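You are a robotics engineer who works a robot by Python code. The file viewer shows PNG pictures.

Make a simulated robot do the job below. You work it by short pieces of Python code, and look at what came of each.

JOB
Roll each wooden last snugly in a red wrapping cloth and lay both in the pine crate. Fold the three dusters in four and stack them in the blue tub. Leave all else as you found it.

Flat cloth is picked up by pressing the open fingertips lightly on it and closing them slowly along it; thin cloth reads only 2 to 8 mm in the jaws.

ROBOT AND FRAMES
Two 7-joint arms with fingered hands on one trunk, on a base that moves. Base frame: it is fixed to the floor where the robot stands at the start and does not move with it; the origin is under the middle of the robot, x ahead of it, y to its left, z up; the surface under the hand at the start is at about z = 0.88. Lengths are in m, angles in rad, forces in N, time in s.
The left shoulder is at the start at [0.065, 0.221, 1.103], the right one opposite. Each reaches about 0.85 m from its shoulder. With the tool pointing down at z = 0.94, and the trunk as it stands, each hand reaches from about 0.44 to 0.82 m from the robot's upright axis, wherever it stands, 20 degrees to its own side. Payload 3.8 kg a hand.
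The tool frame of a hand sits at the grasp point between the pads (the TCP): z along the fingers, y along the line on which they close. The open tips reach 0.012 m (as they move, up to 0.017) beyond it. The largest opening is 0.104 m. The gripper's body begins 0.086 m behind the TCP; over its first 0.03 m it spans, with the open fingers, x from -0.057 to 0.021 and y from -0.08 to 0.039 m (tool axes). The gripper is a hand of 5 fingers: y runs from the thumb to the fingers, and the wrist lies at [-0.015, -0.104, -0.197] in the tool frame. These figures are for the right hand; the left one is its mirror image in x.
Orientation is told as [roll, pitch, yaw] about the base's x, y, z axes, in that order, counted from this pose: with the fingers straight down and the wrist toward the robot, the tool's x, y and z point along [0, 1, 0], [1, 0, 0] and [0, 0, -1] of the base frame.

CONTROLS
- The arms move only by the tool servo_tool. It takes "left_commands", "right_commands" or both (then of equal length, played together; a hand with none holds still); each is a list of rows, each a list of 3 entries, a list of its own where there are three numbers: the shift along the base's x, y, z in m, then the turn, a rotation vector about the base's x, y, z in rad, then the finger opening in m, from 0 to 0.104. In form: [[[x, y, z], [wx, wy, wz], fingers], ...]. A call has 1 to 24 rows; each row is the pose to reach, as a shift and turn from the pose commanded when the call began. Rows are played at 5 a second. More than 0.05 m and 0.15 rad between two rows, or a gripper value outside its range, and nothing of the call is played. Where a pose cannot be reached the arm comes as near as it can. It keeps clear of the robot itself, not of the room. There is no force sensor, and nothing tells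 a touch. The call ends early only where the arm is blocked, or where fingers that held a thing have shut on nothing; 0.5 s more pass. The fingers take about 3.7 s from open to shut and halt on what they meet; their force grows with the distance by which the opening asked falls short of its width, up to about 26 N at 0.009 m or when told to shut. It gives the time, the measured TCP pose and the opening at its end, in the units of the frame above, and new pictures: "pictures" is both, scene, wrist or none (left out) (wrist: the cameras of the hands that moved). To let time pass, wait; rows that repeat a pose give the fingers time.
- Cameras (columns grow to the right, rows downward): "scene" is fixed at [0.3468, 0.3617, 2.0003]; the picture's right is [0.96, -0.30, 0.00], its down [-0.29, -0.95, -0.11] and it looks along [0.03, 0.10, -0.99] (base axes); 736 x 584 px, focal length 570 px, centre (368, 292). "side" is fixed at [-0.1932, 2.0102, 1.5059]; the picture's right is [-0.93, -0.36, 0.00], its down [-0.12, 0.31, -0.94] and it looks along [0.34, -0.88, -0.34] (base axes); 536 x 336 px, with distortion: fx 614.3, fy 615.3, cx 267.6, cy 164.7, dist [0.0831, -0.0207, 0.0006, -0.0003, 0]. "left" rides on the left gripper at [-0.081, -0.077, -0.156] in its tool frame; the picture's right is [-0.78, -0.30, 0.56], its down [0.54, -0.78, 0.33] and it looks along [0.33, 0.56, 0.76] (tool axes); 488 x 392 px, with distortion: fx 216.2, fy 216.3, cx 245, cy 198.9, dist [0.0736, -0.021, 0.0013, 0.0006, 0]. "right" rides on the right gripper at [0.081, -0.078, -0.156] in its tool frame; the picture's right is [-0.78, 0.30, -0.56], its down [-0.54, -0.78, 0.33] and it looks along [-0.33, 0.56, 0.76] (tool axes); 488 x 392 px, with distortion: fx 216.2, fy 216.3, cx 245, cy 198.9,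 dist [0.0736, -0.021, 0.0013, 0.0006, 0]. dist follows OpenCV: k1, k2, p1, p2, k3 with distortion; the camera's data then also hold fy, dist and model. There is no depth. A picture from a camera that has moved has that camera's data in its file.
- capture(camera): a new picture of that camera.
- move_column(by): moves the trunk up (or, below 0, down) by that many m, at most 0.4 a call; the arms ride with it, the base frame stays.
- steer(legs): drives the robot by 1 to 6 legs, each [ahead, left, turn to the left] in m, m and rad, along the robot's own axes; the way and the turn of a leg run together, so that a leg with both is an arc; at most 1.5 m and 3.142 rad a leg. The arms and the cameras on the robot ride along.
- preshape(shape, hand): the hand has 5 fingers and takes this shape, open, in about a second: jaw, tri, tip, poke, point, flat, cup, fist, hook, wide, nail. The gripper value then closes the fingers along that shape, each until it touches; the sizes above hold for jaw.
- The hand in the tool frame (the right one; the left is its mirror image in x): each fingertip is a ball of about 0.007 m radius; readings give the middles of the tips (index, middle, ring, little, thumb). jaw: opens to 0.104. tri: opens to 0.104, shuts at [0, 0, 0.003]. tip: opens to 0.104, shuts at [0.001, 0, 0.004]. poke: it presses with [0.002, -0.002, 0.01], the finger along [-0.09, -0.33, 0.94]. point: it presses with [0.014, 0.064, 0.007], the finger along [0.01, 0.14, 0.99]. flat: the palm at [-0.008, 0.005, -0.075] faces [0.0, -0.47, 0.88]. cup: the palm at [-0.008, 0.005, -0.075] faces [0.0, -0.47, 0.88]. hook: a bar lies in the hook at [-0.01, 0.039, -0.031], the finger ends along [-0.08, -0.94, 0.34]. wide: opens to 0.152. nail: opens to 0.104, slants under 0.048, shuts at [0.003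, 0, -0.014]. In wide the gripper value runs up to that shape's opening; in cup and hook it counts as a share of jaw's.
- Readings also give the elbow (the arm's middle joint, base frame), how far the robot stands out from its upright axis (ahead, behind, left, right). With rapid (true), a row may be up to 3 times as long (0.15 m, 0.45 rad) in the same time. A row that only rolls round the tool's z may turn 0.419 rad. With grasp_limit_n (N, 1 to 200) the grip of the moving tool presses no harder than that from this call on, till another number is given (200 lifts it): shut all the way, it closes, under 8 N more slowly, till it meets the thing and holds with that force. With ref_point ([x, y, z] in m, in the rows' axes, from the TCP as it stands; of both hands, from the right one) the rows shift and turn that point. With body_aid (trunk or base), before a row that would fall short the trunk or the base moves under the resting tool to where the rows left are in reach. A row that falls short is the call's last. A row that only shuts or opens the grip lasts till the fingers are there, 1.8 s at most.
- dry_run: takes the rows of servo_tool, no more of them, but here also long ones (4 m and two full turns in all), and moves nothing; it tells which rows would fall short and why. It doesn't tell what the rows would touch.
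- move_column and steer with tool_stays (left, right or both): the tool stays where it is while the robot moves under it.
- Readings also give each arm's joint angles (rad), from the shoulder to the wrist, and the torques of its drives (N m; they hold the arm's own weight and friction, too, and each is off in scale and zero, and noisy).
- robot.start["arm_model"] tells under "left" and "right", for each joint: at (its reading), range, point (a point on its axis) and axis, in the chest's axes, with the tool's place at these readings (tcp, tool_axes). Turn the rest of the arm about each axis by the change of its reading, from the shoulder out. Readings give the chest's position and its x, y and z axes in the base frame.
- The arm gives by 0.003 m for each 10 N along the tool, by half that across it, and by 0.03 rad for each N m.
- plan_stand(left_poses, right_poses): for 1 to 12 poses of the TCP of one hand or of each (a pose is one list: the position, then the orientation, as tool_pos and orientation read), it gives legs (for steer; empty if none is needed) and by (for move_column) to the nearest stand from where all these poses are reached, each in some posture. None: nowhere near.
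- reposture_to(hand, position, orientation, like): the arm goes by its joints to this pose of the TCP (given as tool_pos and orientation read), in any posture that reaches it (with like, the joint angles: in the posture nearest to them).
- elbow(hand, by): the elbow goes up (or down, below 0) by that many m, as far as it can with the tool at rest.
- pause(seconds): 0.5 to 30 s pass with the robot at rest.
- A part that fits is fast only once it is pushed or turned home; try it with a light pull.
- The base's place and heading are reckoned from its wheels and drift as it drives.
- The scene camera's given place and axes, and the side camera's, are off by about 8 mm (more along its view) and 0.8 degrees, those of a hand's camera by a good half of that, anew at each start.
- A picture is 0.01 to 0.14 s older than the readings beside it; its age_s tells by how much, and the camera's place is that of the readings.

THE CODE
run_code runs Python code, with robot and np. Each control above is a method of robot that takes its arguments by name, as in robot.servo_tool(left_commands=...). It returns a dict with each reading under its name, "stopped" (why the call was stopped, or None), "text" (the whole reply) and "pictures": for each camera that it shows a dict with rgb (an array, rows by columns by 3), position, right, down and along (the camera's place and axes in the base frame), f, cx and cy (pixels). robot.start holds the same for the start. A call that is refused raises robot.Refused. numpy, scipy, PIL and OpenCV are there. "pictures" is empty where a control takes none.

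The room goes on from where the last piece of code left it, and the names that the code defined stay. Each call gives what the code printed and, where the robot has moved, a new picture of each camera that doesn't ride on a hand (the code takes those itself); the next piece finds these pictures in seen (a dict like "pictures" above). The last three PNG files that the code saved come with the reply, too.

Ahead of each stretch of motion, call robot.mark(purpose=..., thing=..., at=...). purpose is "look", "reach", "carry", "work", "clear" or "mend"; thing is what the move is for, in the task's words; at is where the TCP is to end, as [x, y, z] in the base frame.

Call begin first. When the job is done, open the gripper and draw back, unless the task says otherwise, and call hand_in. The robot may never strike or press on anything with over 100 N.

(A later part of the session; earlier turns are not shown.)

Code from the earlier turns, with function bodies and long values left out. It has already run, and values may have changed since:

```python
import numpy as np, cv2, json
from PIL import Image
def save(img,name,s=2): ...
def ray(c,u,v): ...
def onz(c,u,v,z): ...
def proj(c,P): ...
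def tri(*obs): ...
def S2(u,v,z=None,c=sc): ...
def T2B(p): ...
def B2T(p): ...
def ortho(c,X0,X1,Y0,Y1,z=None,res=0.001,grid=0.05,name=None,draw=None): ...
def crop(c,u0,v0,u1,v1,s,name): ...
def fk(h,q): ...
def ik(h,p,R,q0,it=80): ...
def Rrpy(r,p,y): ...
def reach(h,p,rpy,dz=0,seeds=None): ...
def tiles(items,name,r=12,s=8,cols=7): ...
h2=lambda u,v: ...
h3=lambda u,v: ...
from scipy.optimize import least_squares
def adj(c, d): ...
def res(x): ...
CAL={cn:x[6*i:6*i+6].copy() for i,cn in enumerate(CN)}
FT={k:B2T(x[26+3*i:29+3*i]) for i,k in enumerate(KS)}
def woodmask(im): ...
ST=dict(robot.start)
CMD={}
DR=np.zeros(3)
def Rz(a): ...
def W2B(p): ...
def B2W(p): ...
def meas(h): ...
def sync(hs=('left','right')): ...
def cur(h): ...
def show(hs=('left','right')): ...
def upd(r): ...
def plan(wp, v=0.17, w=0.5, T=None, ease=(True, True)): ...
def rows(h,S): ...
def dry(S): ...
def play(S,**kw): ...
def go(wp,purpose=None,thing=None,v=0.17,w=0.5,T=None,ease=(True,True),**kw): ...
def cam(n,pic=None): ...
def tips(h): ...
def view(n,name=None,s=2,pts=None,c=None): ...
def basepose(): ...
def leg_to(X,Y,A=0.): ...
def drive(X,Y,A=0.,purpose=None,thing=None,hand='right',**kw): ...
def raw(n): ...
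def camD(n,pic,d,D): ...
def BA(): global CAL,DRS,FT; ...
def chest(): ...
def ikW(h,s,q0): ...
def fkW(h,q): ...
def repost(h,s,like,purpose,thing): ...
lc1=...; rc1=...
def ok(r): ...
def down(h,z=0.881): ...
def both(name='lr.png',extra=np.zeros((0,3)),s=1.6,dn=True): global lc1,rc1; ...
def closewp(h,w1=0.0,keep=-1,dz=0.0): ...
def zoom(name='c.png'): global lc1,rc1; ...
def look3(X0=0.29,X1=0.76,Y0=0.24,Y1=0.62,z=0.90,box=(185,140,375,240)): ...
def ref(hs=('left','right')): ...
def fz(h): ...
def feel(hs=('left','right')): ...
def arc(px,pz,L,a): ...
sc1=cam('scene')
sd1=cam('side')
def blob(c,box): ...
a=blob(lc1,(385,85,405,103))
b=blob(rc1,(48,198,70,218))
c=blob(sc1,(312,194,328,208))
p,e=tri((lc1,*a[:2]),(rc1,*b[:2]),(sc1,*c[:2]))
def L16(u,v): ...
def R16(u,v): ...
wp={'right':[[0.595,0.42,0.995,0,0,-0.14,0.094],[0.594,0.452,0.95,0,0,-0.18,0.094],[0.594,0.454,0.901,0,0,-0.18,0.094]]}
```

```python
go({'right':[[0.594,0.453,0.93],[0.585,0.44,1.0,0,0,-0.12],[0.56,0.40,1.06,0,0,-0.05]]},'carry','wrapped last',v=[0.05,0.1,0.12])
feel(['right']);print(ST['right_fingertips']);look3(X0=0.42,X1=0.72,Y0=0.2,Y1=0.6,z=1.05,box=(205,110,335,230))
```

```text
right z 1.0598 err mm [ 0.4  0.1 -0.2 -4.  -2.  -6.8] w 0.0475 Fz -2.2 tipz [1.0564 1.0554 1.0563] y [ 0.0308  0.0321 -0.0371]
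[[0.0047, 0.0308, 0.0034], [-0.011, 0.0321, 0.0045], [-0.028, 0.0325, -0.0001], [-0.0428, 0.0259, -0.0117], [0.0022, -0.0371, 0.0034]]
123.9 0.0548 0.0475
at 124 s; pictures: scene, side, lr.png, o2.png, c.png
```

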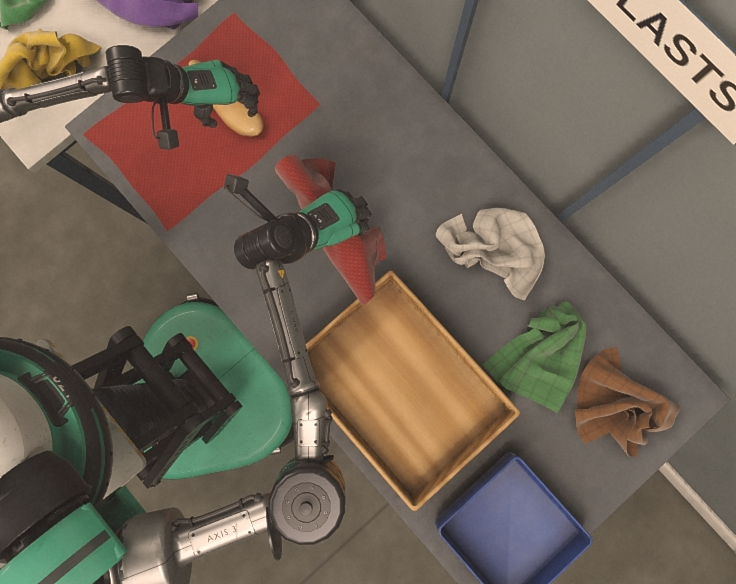

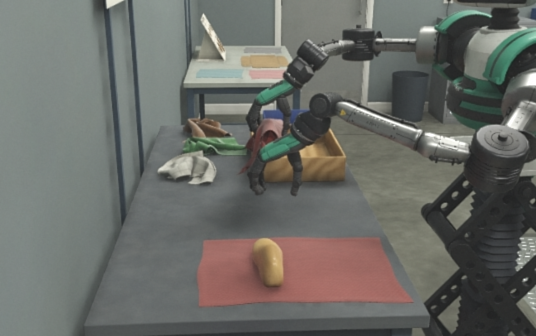

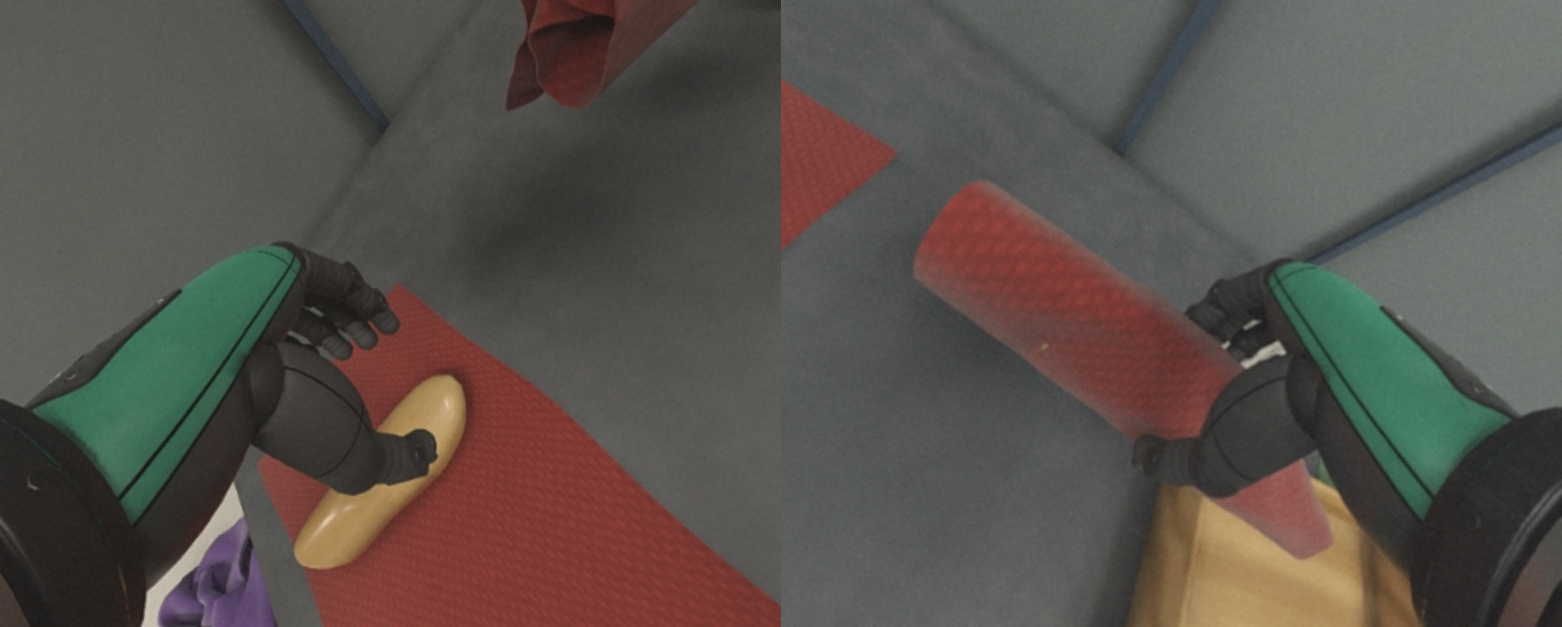

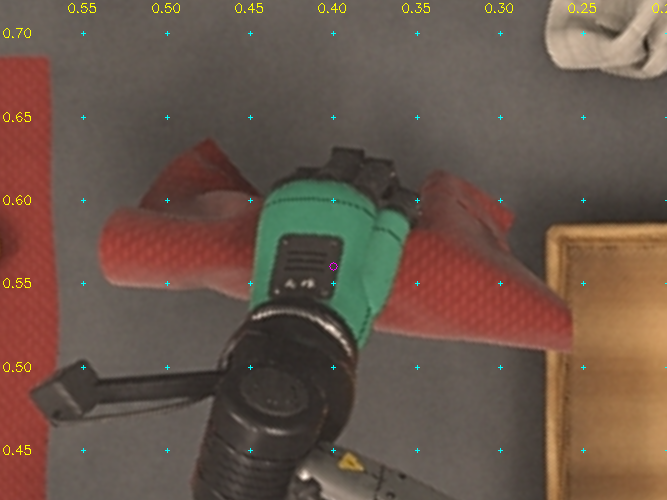

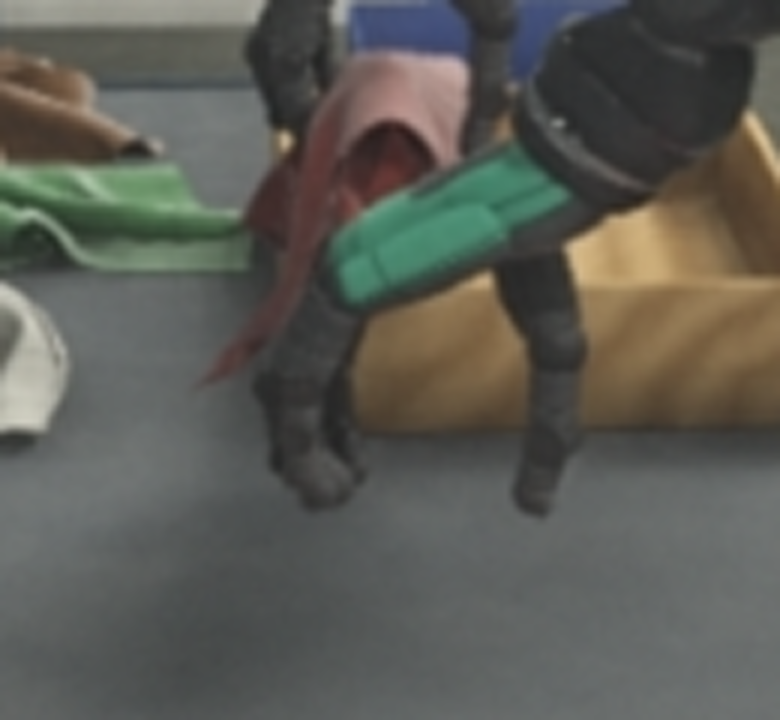

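```python
sc1=cam('scene');sd1=cam('side')
u=proj(sc1,T2B([0.637,0.475,1.05]))[0]
p,e=tri((sc1,*u),(sd1,205+195/6-.5,110+388/6-.5),(lc1,*L16(508,110)));print(B2T(p),e)
u=proj(sc1,T2B([0.617,0.335,1.05]))[0]
p,e=tri((sc1,*u),(sd1,205+243/6-.5,110+228/6-.5));print(B2T(p),e)
crop(lc1,290,0,450,100,7,'c.png');crop(sd1,225,110,295,185,12,'c2.png')
```

```text
[0.649  0.4979 0.9835] [np.float64(0.0025280317838496705), np.float64(0.002086788930513987), np.float64(0.003234348702801896)]
[0.6244 0.3425 1.0026] [np.float64(0.00017198002054425897), np.float64(0.00017198002054428862)]
at 124 s; pictures: c.png, c2.png
```

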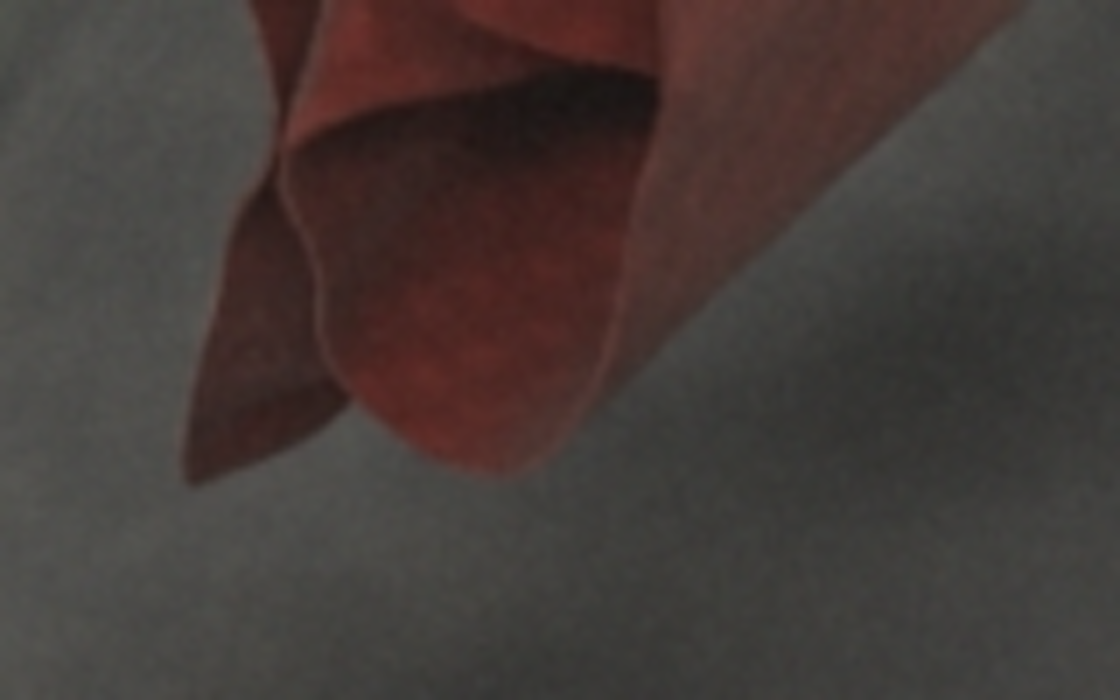

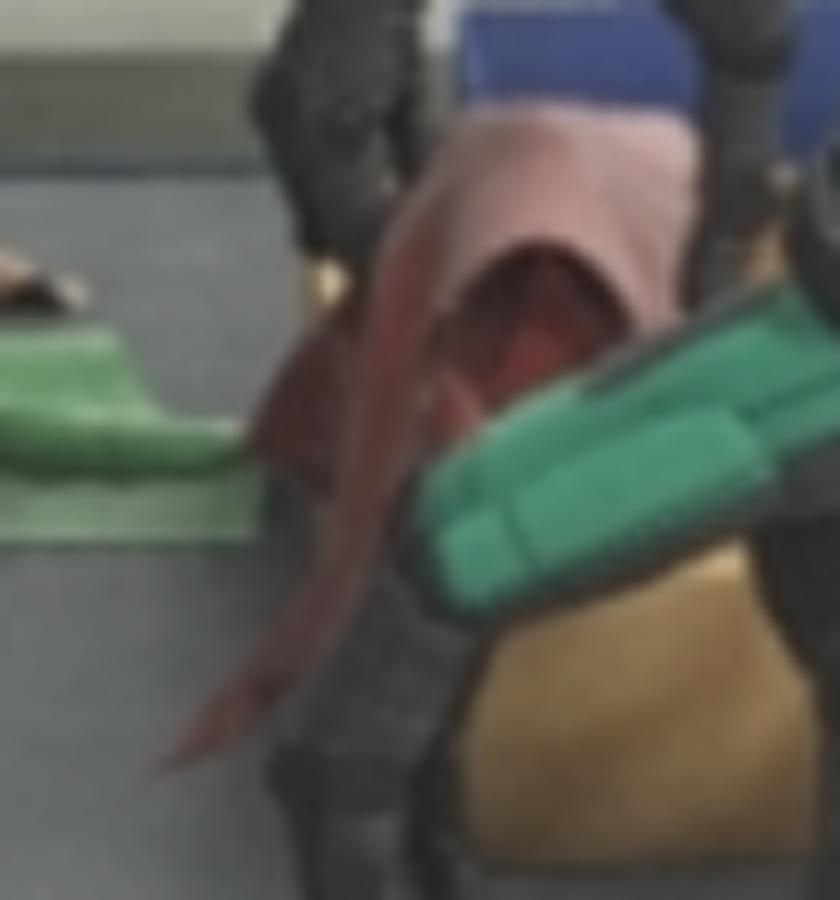

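```python
wp={'right':[[0.46,0.22,1.07,0,0.3,0.0],[0.39,0.112,1.055,0,0.6,0.04],[0.385,0.106,0.995,0,0.7,0.04],[0.42,0.106,0.962,0,0.7,0.04],[0.47,0.106,0.942,0,0.55,0.04]]}
r=dry(plan({'right':wp['right']+[[0.52,0.106,0.912,0,0.1,0.04]]}))
if ok(r):
    go({'right':wp['right'][:3]},'carry','wrapped last',v=[0.18,0.15,0.08]);feel(['right'])
    view('right','r.png');ortho(cam('scene'),0.28,0.66,-0.12,0.33,z=0.95,res=.0006,name='o2.png',draw=[meas('right')]);crop(cam('side'),235,90,365,200,7,'c.png')
```

```text
DRY 20 every row is in reach
right fingertips at the last pose, as now bent (base frame): [[0.458, 0.312, 0.905], [0.466, 0.298, 0.905], [0.474, 0.283, 0.909], [0.477, 0.267, 0.921], [0.399, 0.279, 0.912]]
right z 0.9948 err mm [ 0.2 -0.3 -0.2 -7.   0.  -4.8] w 0.0467 Fz 2.9 tipz [0.9734 0.9707 1.0158] y [ 0.0292  0.0321 -0.0354]
at 128 s; pictures: scene, side, r.png, o2.png, c.png
```

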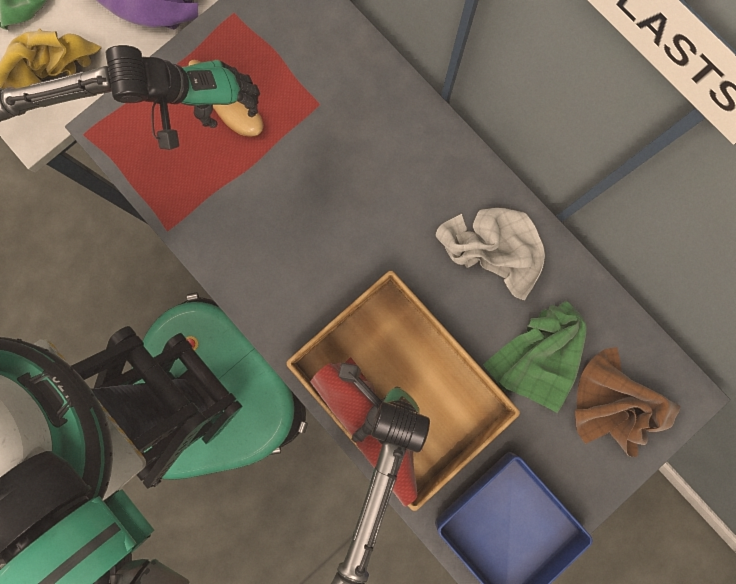

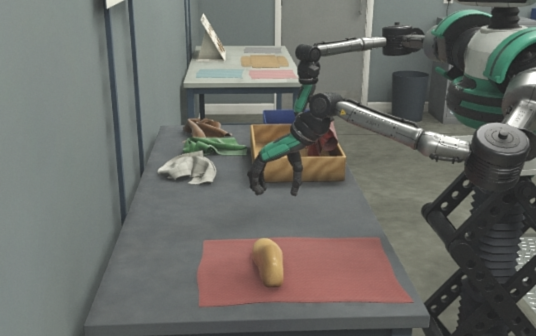

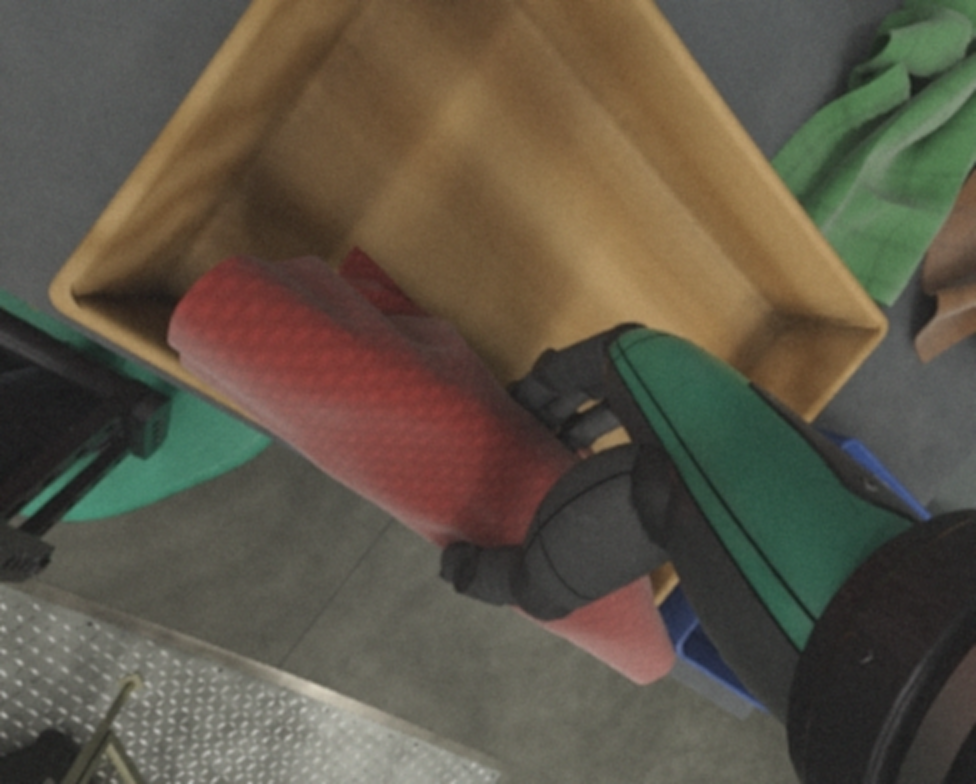

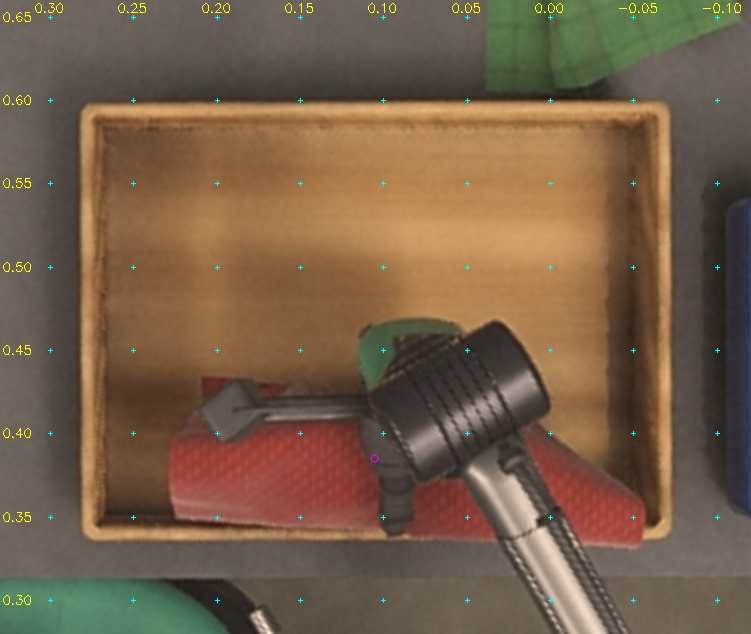

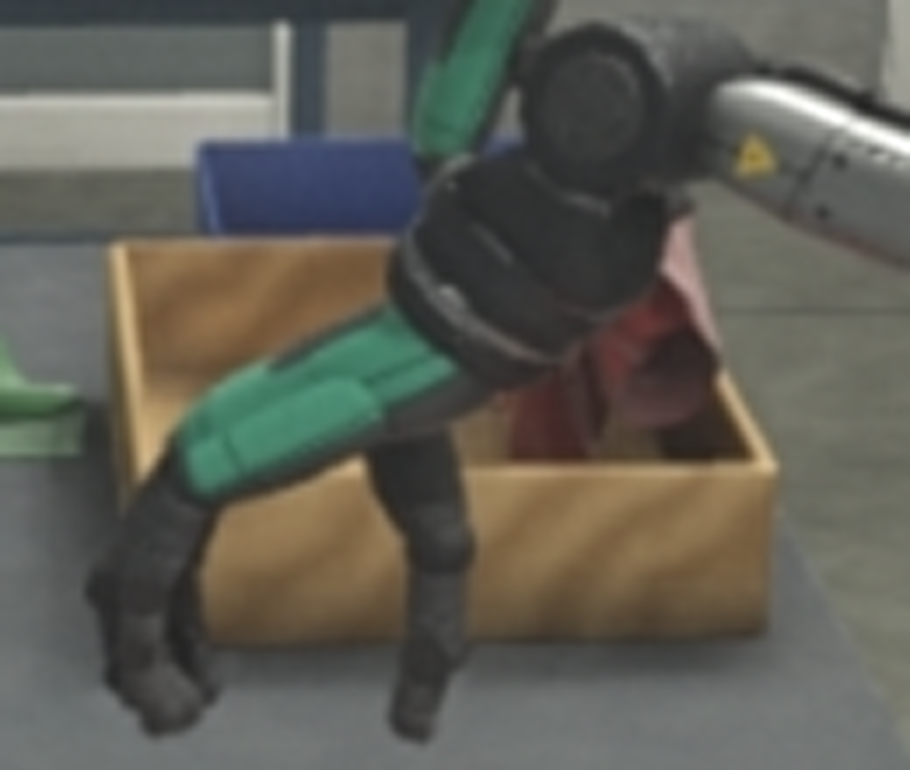

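```python
go({'right':[[0.405,0.114,0.975,0,0.7,0.05],[0.44,0.118,0.953,0,0.68,0.06],[0.485,0.118,0.94,0,0.5,0.07]]},'carry','wrapped last',v=0.07);feel(['right'])
view('right','r.png');ortho(cam('scene'),0.28,0.66,-0.12,0.33,z=0.91,res=.0006,name='o2.png',draw=[meas('right')]);crop(cam('side'),235,90,365,200,7,'c.png')
```

```text
right z 0.9396 err mm [ 0.3 -0.3 -0.4 -9.   5.  -6.8] w 0.0467 Fz 1.0 tipz [0.9225 0.9202 0.9546] y [ 0.0292  0.0321 -0.0354]
at 130 s; pictures: scene, side, r.png, o2.png, c.png
```

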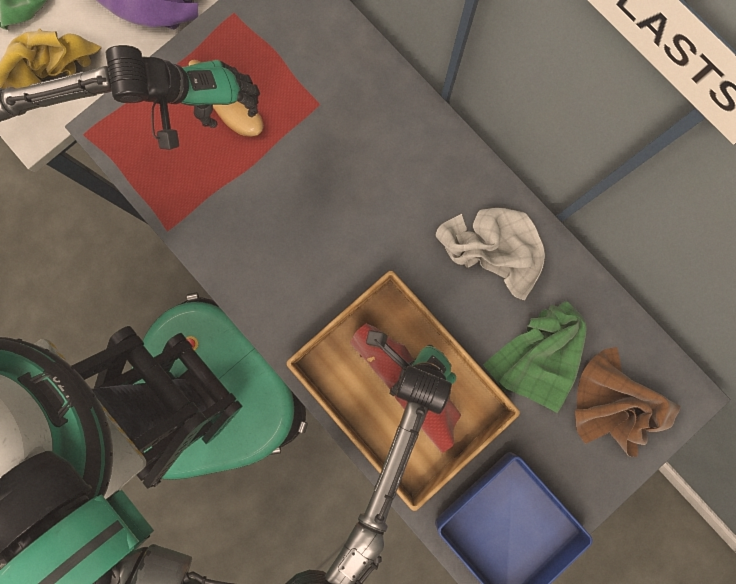

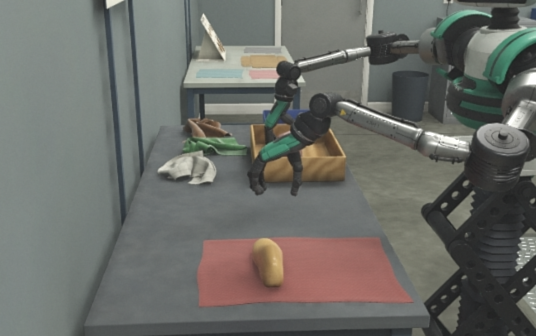

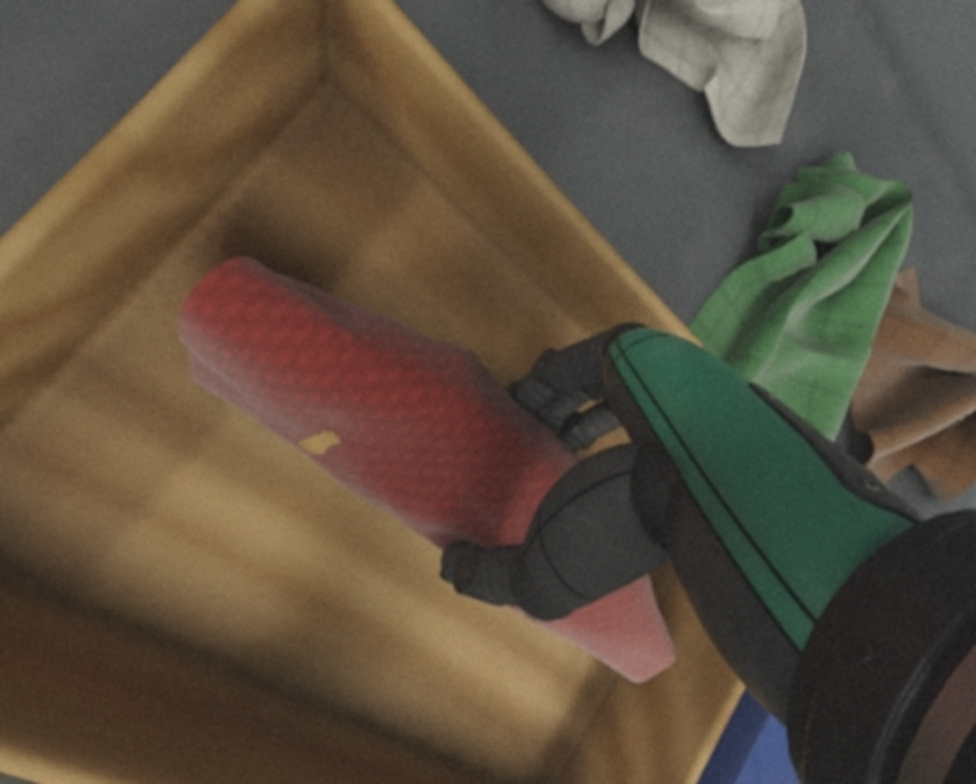

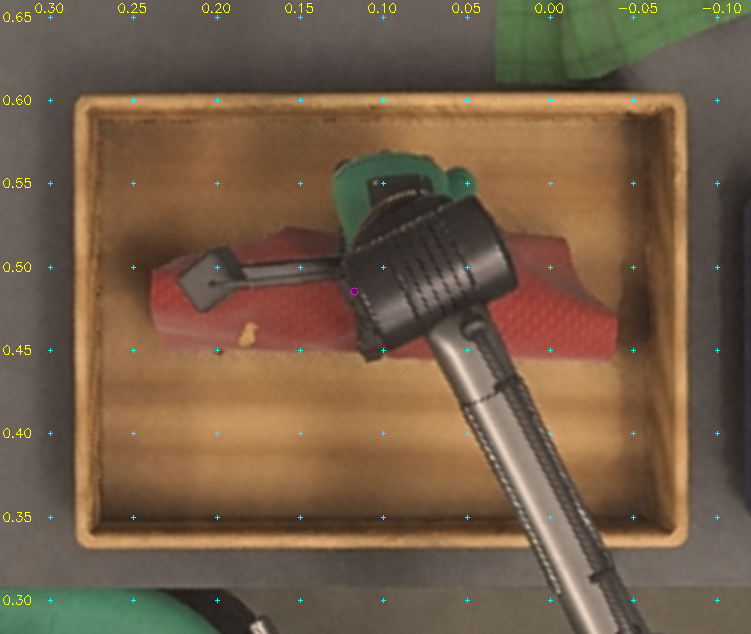

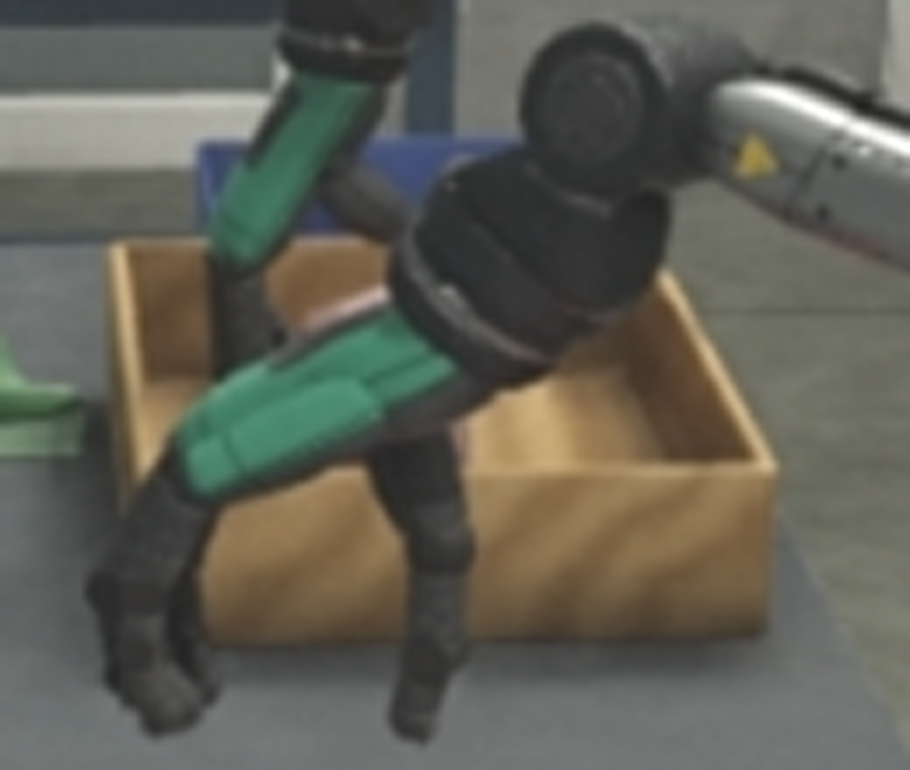

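```python
ref()
go({'right':[[0.507,0.12,0.929,0,0.28,0.07],[0.52,0.12,0.914,0,0.1,0.06]]},'carry','wrapped last',v=0.05,w=0.35);feel(['right'])
view('right','r.png');ortho(cam('scene'),0.28,0.66,-0.12,0.33,z=0.91,res=.0006,name='o2.png',draw=[meas('right')]);
```

```text
right z 0.9159 err mm [-0.3  0.1  1.9 -5.  -4.  -3.8] w 0.0464 Fz 2.9 tipz [0.9097 0.9084 0.9169] y [ 0.0292  0.0321 -0.0354]
at 132 s; pictures: scene, side, r.png, o2.png
```

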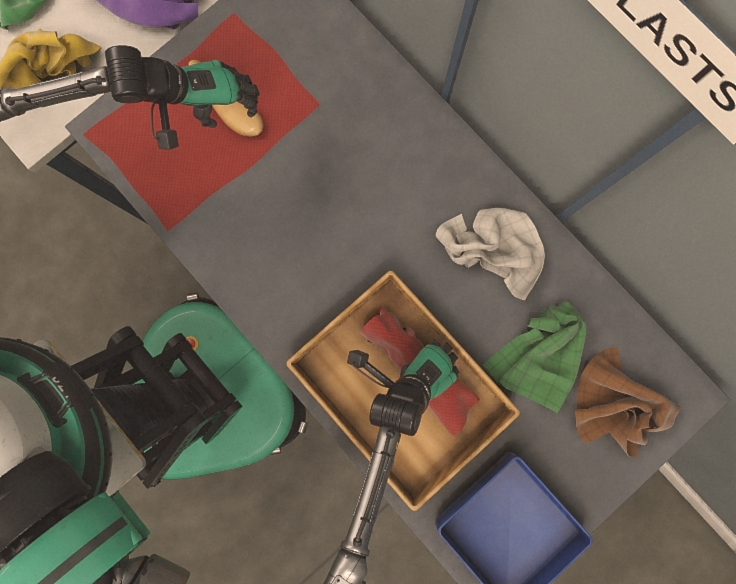

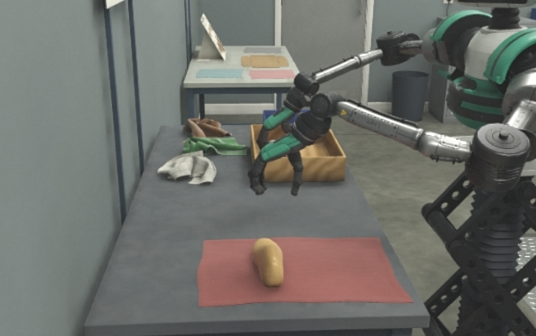

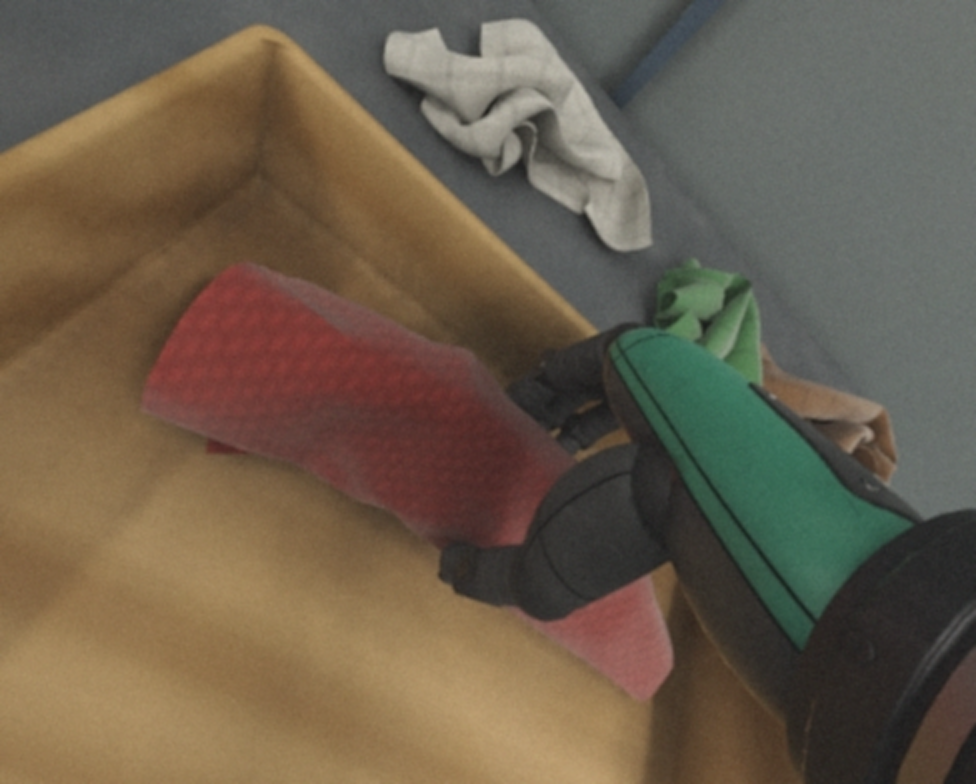

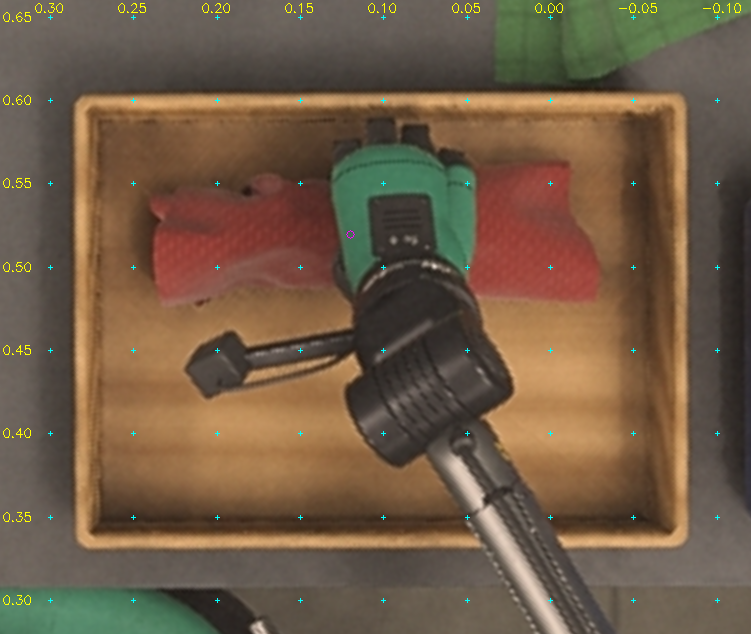

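```python
CMD['right'][2]=0.046
go({'right':[[0.517,0.12,0.916,0,0.08,0.06,0.07],[0.515,0.12,0.96,0,0.03,0.08,0.074],[0.52,0.14,1.03,0,0,0.2,0.06]]},'clear','wrapped last',T=[1.0,0.6,0.6])
view('right','r.png')
b=basepose()
for s in ([0.705,0.09,0.888,0,-0.02,-0.3],[0.69,0.09,0.888,0,-0.02,-0.3],[0.34,0.09,0.888,0,-0.02,-0.35],[0.32,0.09,0.888,0,-0.02,-0.35]):
    print(s,ikW('left',[b[0]+s[0],b[1]+s[1]]+s[2:],[1.0,0.6,-1.2,1.5,0.8,-1.0,0.6]))
r=drive(0.008,0.775,0,'reach','red wrapping cloth',hand='left');show()
both(extra=np.array([FT[k] for k in('Afl','Afr','Anl','Anr','Cfl','Cnl')]),dn=False)
ortho(cam('scene'),0.28,0.8,-0.12,0.98,z=0.90,res=.0008,name='o2.png');
```

```text
[0.705, 0.09, 0.888, 0, -0.02, -0.3] (array([ 1.2153,  0.1409, -1.1515,  0.5728,  0.9816, -0.7567,  0.126 ]), np.float64(0.0002497896797467113))
[0.69, 0.09, 0.888, 0, -0.02, -0.3] (array([ 1.1752,  0.2369, -1.1722,  0.769 ,  0.9185, -0.7973,  0.2469]), np.float64(0.00044107778110988435))
[0.34, 0.09, 0.888, 0, -0.02, -0.35] (array([ 0.6955,  1.01  , -1.2994,  2.3792,  0.2884, -1.1845,  1.0886]), np.float64(0.00015102174643180825))
[0.32, 0.09, 0.888, 0, -0.02, -0.35] (array([ 0.6644,  1.0325, -1.3179,  2.4338,  0.2371, -1.206 ,  1.1201]), np.float64(0.0002991175917984063))
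leg [0.012780419677945735, 0.32779518134675545, 0.0028312208293700463] stopped in leg 1: the robot was blocked (the scanner: something stands in the base's way); the commanded pose is now the measured one [ 0.0102  0.7408 -0.0058]
t 141.4 stopped stopped in leg 1: the robot was blocked (the scanner: something stands in the base's way); the commanded pose is now the measured one base [-0.2918, 0.6643, 0.416] chest [-0.3074, 0.6575, 1.2527]
left [ 0.5742  0.9758  1.0196  0.      0.004  -0.3468] cmd [ 0.5742  0.9758  1.0196  0.      0.004  -0.3468  0.056 ] w 0.0548 
   q [1.004, 0.937, -0.869, 1.7, 1.077, -1.166, 0.269] tau [14.88, 3.59, 7.87, 2.44, -0.12, 0.7, 0.07] elb [0.1998 1.1836 1.157 ]
right [ 0.535   0.4359  1.0294 -0.004   0.002   0.1972] cmd [ 0.535   0.4359  1.0294 -0.004   0.002   0.1972  0.06  ] w 0.0608 
   q [1.391, 1.279, -1.379, 1.855, 1.23, -0.972, 0.457] tau [13.25, 2.33, 7.65, 0.93, -0.33, 0.89, -0.12] elb [0.1433 0.2488 1.231 ]
Traceback (most recent call last):
  File "code60", line 9, in <module>
    both(extra=np.array([FT[k] for k in('Afl','Afr','Anl','Anr','Cfl','Cnl')]),dn=False)
    ~~~~^^^^^^^^^^^^^^^^^^^^^^^^^^^^^^^^^^^^^^^^^^^^^^^^^^^^^^^^^^^^^^^^^^^^^^^^^^^^^^^^
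  File "code28", line 7, in both
    Image.fromarray(np.hstack([view(h,s=s,pts=np.r_[down(h)[[0,1,4]] if dn else np.zeros((0,3)),extra] if (dn or len(extra)) else None,c=c) for h,c in(('left',lc1),('right',rc1))])).save(name)
                               ~~~~^^^^^^^^^^^^^^^^^^^^^^^^^^^^^^^^^^^^^^^^^^^^^^^^^^^^^^^^^^^^^^^^^^^^^^^^^^^^^^^^^^^^^^^^^^^^^^^^^^^^^^^^
  File "code8", line 81, in view
    for u in proj(c,T2B(pts)): cv2.drawMarker(im,tuple(int(round(a*s+(s-1)/2)) for a in u),(0,255,255),0,9,1)
                               ~~~~~~~~~~~~~~^^^^^^^^^^^^^^^^^^^^^^^^^^^^^^^^^^^^^^^^^^^^^^^^^^^^^^^^^^^^^^^^
cv2.error: OpenCV(4.12.0) :-1: error: (-5:Bad argument) in function 'drawMarker'
> Overload resolution failed:
>  - Can't parse 'position'. Sequence item with index 0 has a wrong type
>  - Can't parse 'position'. Sequence item with index 0 has a wrong type
at 141 s; pictures: scene, side, r.png
```

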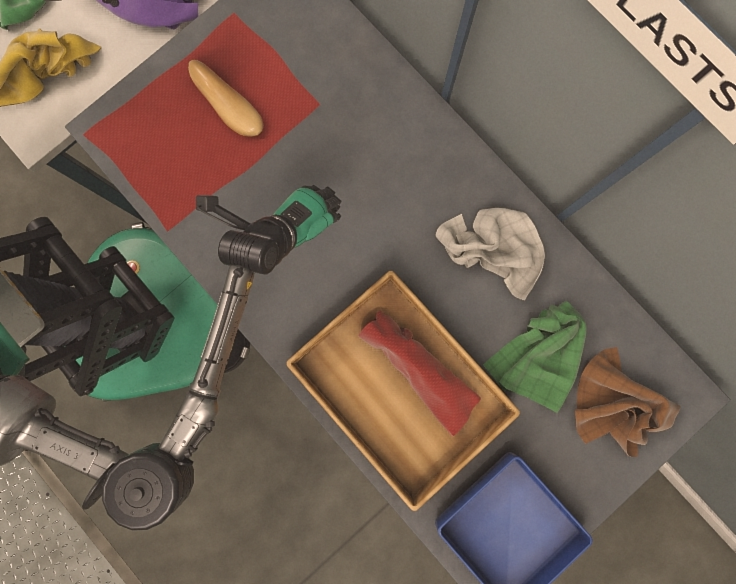

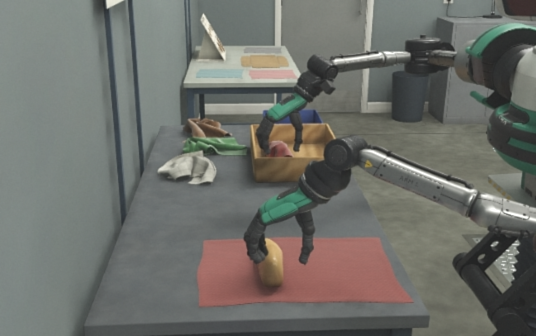

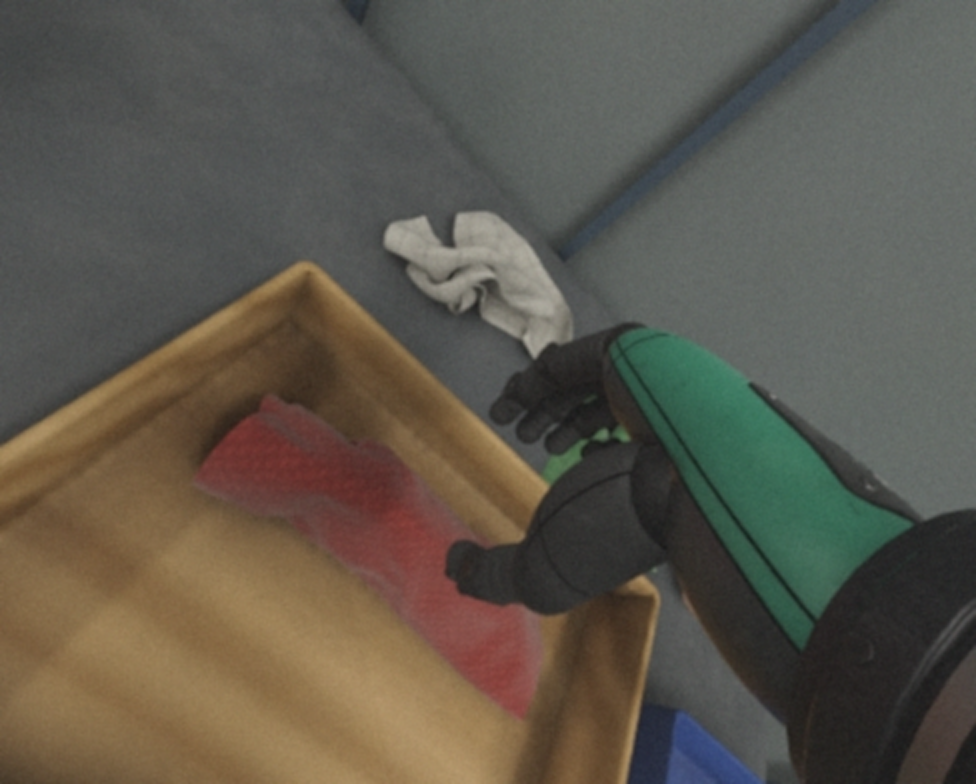

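```python
def view(n,name=None,s=2,pts=None,c=None):
    c=c or cam(n);im=cv2.resize(np.asarray(c['rgb']),None,fx=s,fy=s,interpolation=cv2.INTER_CUBIC)
    if pts is not None and len(pts):
        P=T2B(pts);vis=(P-c['position'])@c['along']>0.3*np.linalg.norm(P-c['position'],axis=1)
        for u in proj(c,P)[vis]:
            if abs(u).max()<2000: cv2.drawMarker(im,tuple(int(round(a*s+(s-1)/2)) for a in u),(0,255,255),0,9,1)
    if name: Image.fromarray(im).save(name)
    return im
both(extra=np.array([FT[k] for k in('Afl','Afr','Anl','Anr','Cfl','Cnl')]),dn=False,s=2)
sc1=cam('scene')
Image.fromarray(np.hstack([ortho(sc1,0.3,0.76,0.6,0.96,z=0.881,res=.0006),ortho(sc1,0.3,0.76,-0.1,0.3,z=0.91,res=.0006)])).save('o2.png');crop(cam('side'),245,115,335,185,10,'c.png')
```

```text
at 141 s; pictures: lr.png, o2.png, c.png
```

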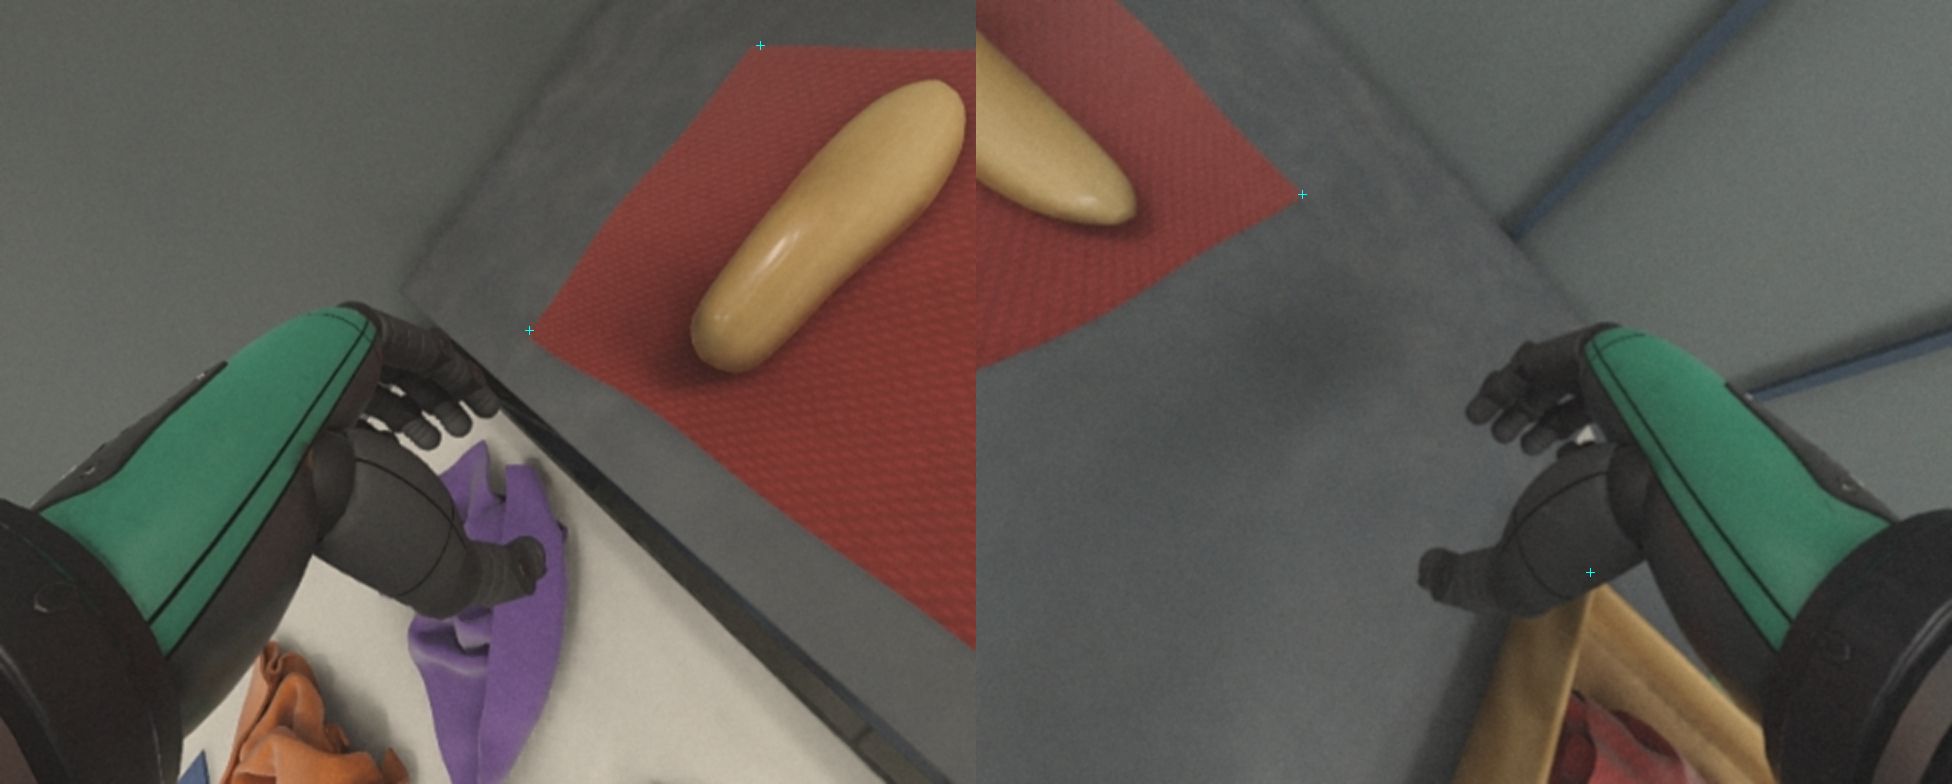

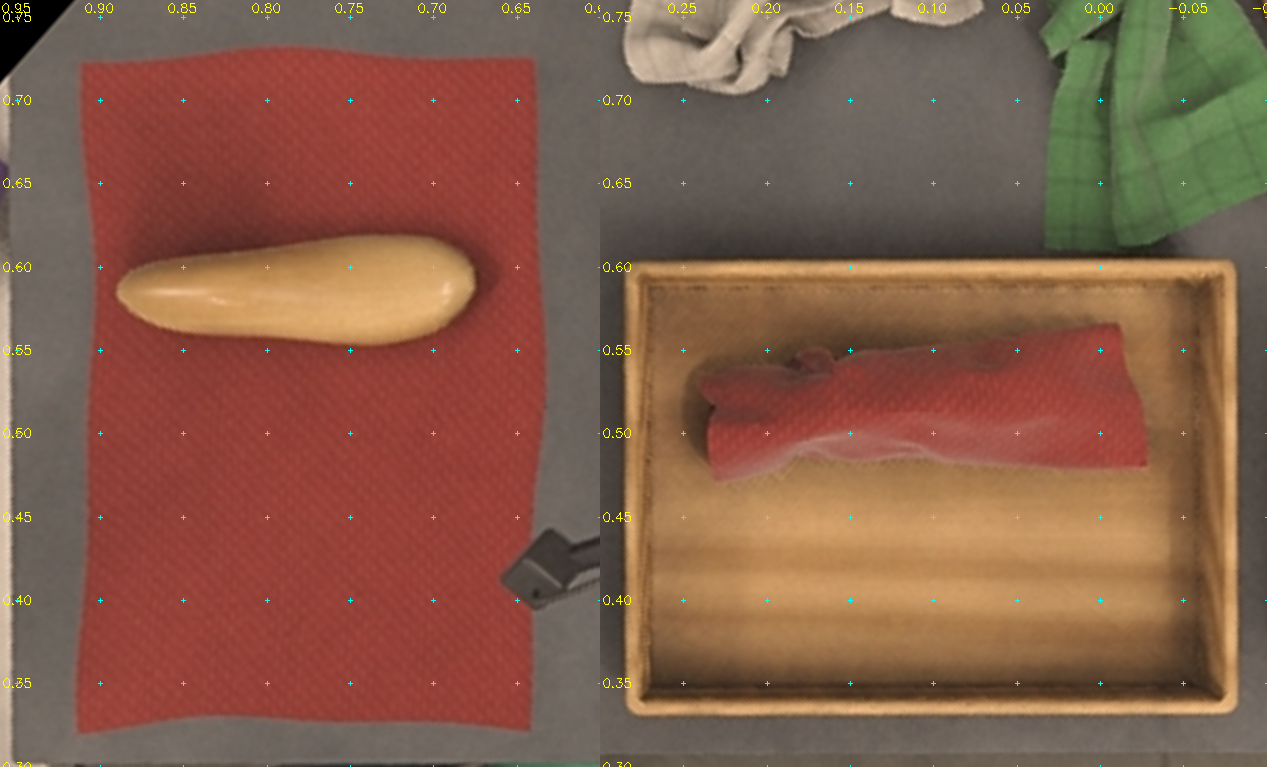

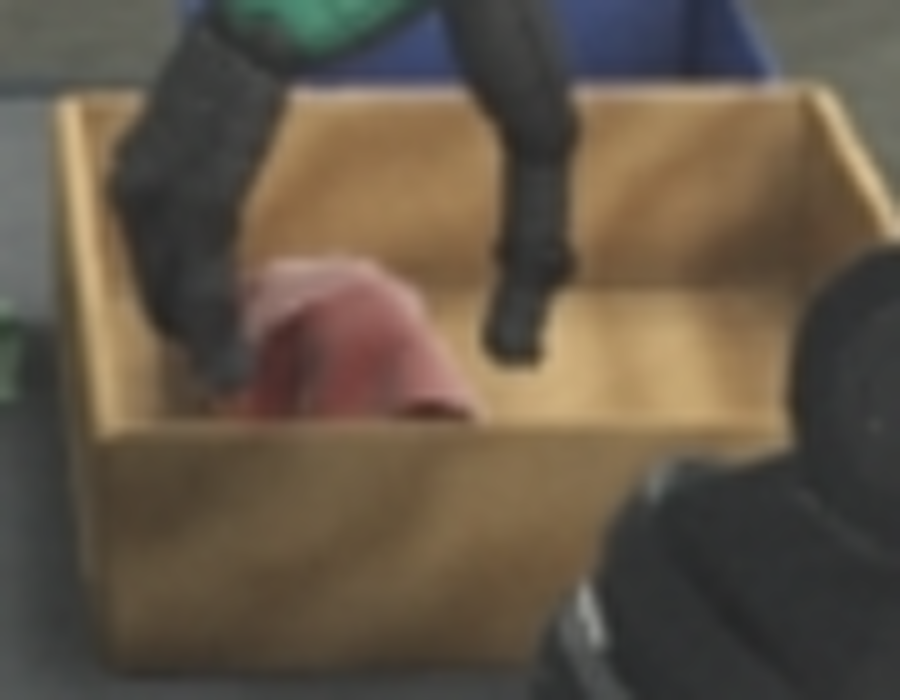

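```python
def fitDR(obs):
    # obs: (camera name, raw picture, uv, table point)
    D0=DR.copy();b=basepose()
    def res(D):
        r=[]
        for n,pic,uv,P in obs: r+=list(proj(camD(n,pic,CAL[n],D),T2B(P))[0]-uv)
        pb=(B2T([*ST['robot x, y, heading'][:2],0])@Rz(D[2]).T)[:2]+D[:2]
        return np.r_[r,(pb-b[:2])/0.015,(D[2]-D0[2])/0.008]
    s=least_squares(res,D0,x_scale=0.01);DR[:]=s.x;print('DR',DR,'res',s.fun.round(1),'base',basepose())
pl,pr=raw('left'),raw('right')
fitDR([('left',pl,h2(527,337),[0.722,0.912,0.879]),('left',pl,h2(755,44),[0.725,0.639,0.879]),('right',pr,h2(328,194),[0.725,0.639,0.879])])
wp={'left':[[0.66,0.90,0.99,0,-0.02,-0.4,0.05],[0.706,0.853,0.92,0,-0.02,-0.42,0.048]],'right':[[0.66,0.63,1.0,0,-0.02,0.35,0.052],[0.707,0.695,0.92,0,-0.02,0.42,0.048]]}
r=dry(plan({h:wp[h]+[[None,None,0.885]] for h in wp}))
def hover_view(X0,X1,Y0,Y1,z=0.881):
    both()
    Image.fromarray(np.hstack([ortho(c,X0,X1,Y0,Y1,z=z,res=.0005,draw=np.r_[tips('left'),tips('right')]) for c in(lc1,rc1)])).save('o.png')
if ok(r):
    go(wp,'reach','red wrapping cloth',v=0.17);show();hover_view(0.55,0.78,0.6,0.95)
```

```text
DR [-0.001   0.0187  0.0011] res [ 0.8 -1.7  0.3  1.4 -0.2 -0.5 -0.3  0.2 -0.3] base [ 0.0063  0.7443 -0.0079]
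DRY 12 every row is in reach
left fingertips at the last pose, as now bent (base frame): [[0.336, 1.045, 0.882], [0.336, 1.062, 0.882], [0.337, 1.079, 0.886], [0.338, 1.094, 0.898], [0.265, 1.051, 0.881]]
right fingertips at the last pose, as now bent (base frame): [[0.387, 0.939, 0.882], [0.4, 0.928, 0.882], [0.413, 0.918, 0.885], [0.422, 0.907, 0.897], [0.342, 0.879, 0.881]]
t 144.4 stopped None base [-0.2919, 0.6642, 0.416] chest [-0.3069, 0.6575, 1.252]
left [ 0.706   0.8534  0.9197 -0.003  -0.016  -0.4199] cmd [ 0.706  0.853  0.92   0.    -0.02  -0.42   0.048] w 0.0489 
   q [1.183, 0.225, -0.974, 0.71, 0.979, -0.88, -0.072] tau [20.29, 0.25, 4.57, 4.53, 0.07, 0.77, 0.12] elb [0.2998 1.0064 1.143 ]
right [ 0.7072  0.6954  0.9196  0.     -0.017   0.4211] cmd [ 0.707  0.695  0.92   0.    -0.02   0.42   0.048] w 0.0486 
   q [1.33, 0.11, -1.363, 0.578, 1.234, -0.759, 0.054] tau [21.47, -0.14, 3.24, 2.93, -0.18, 1.04, -0.04] elb [0.3116 0.5194 1.1719]
at 144 s; pictures: scene, side, lr.png, o.png
```

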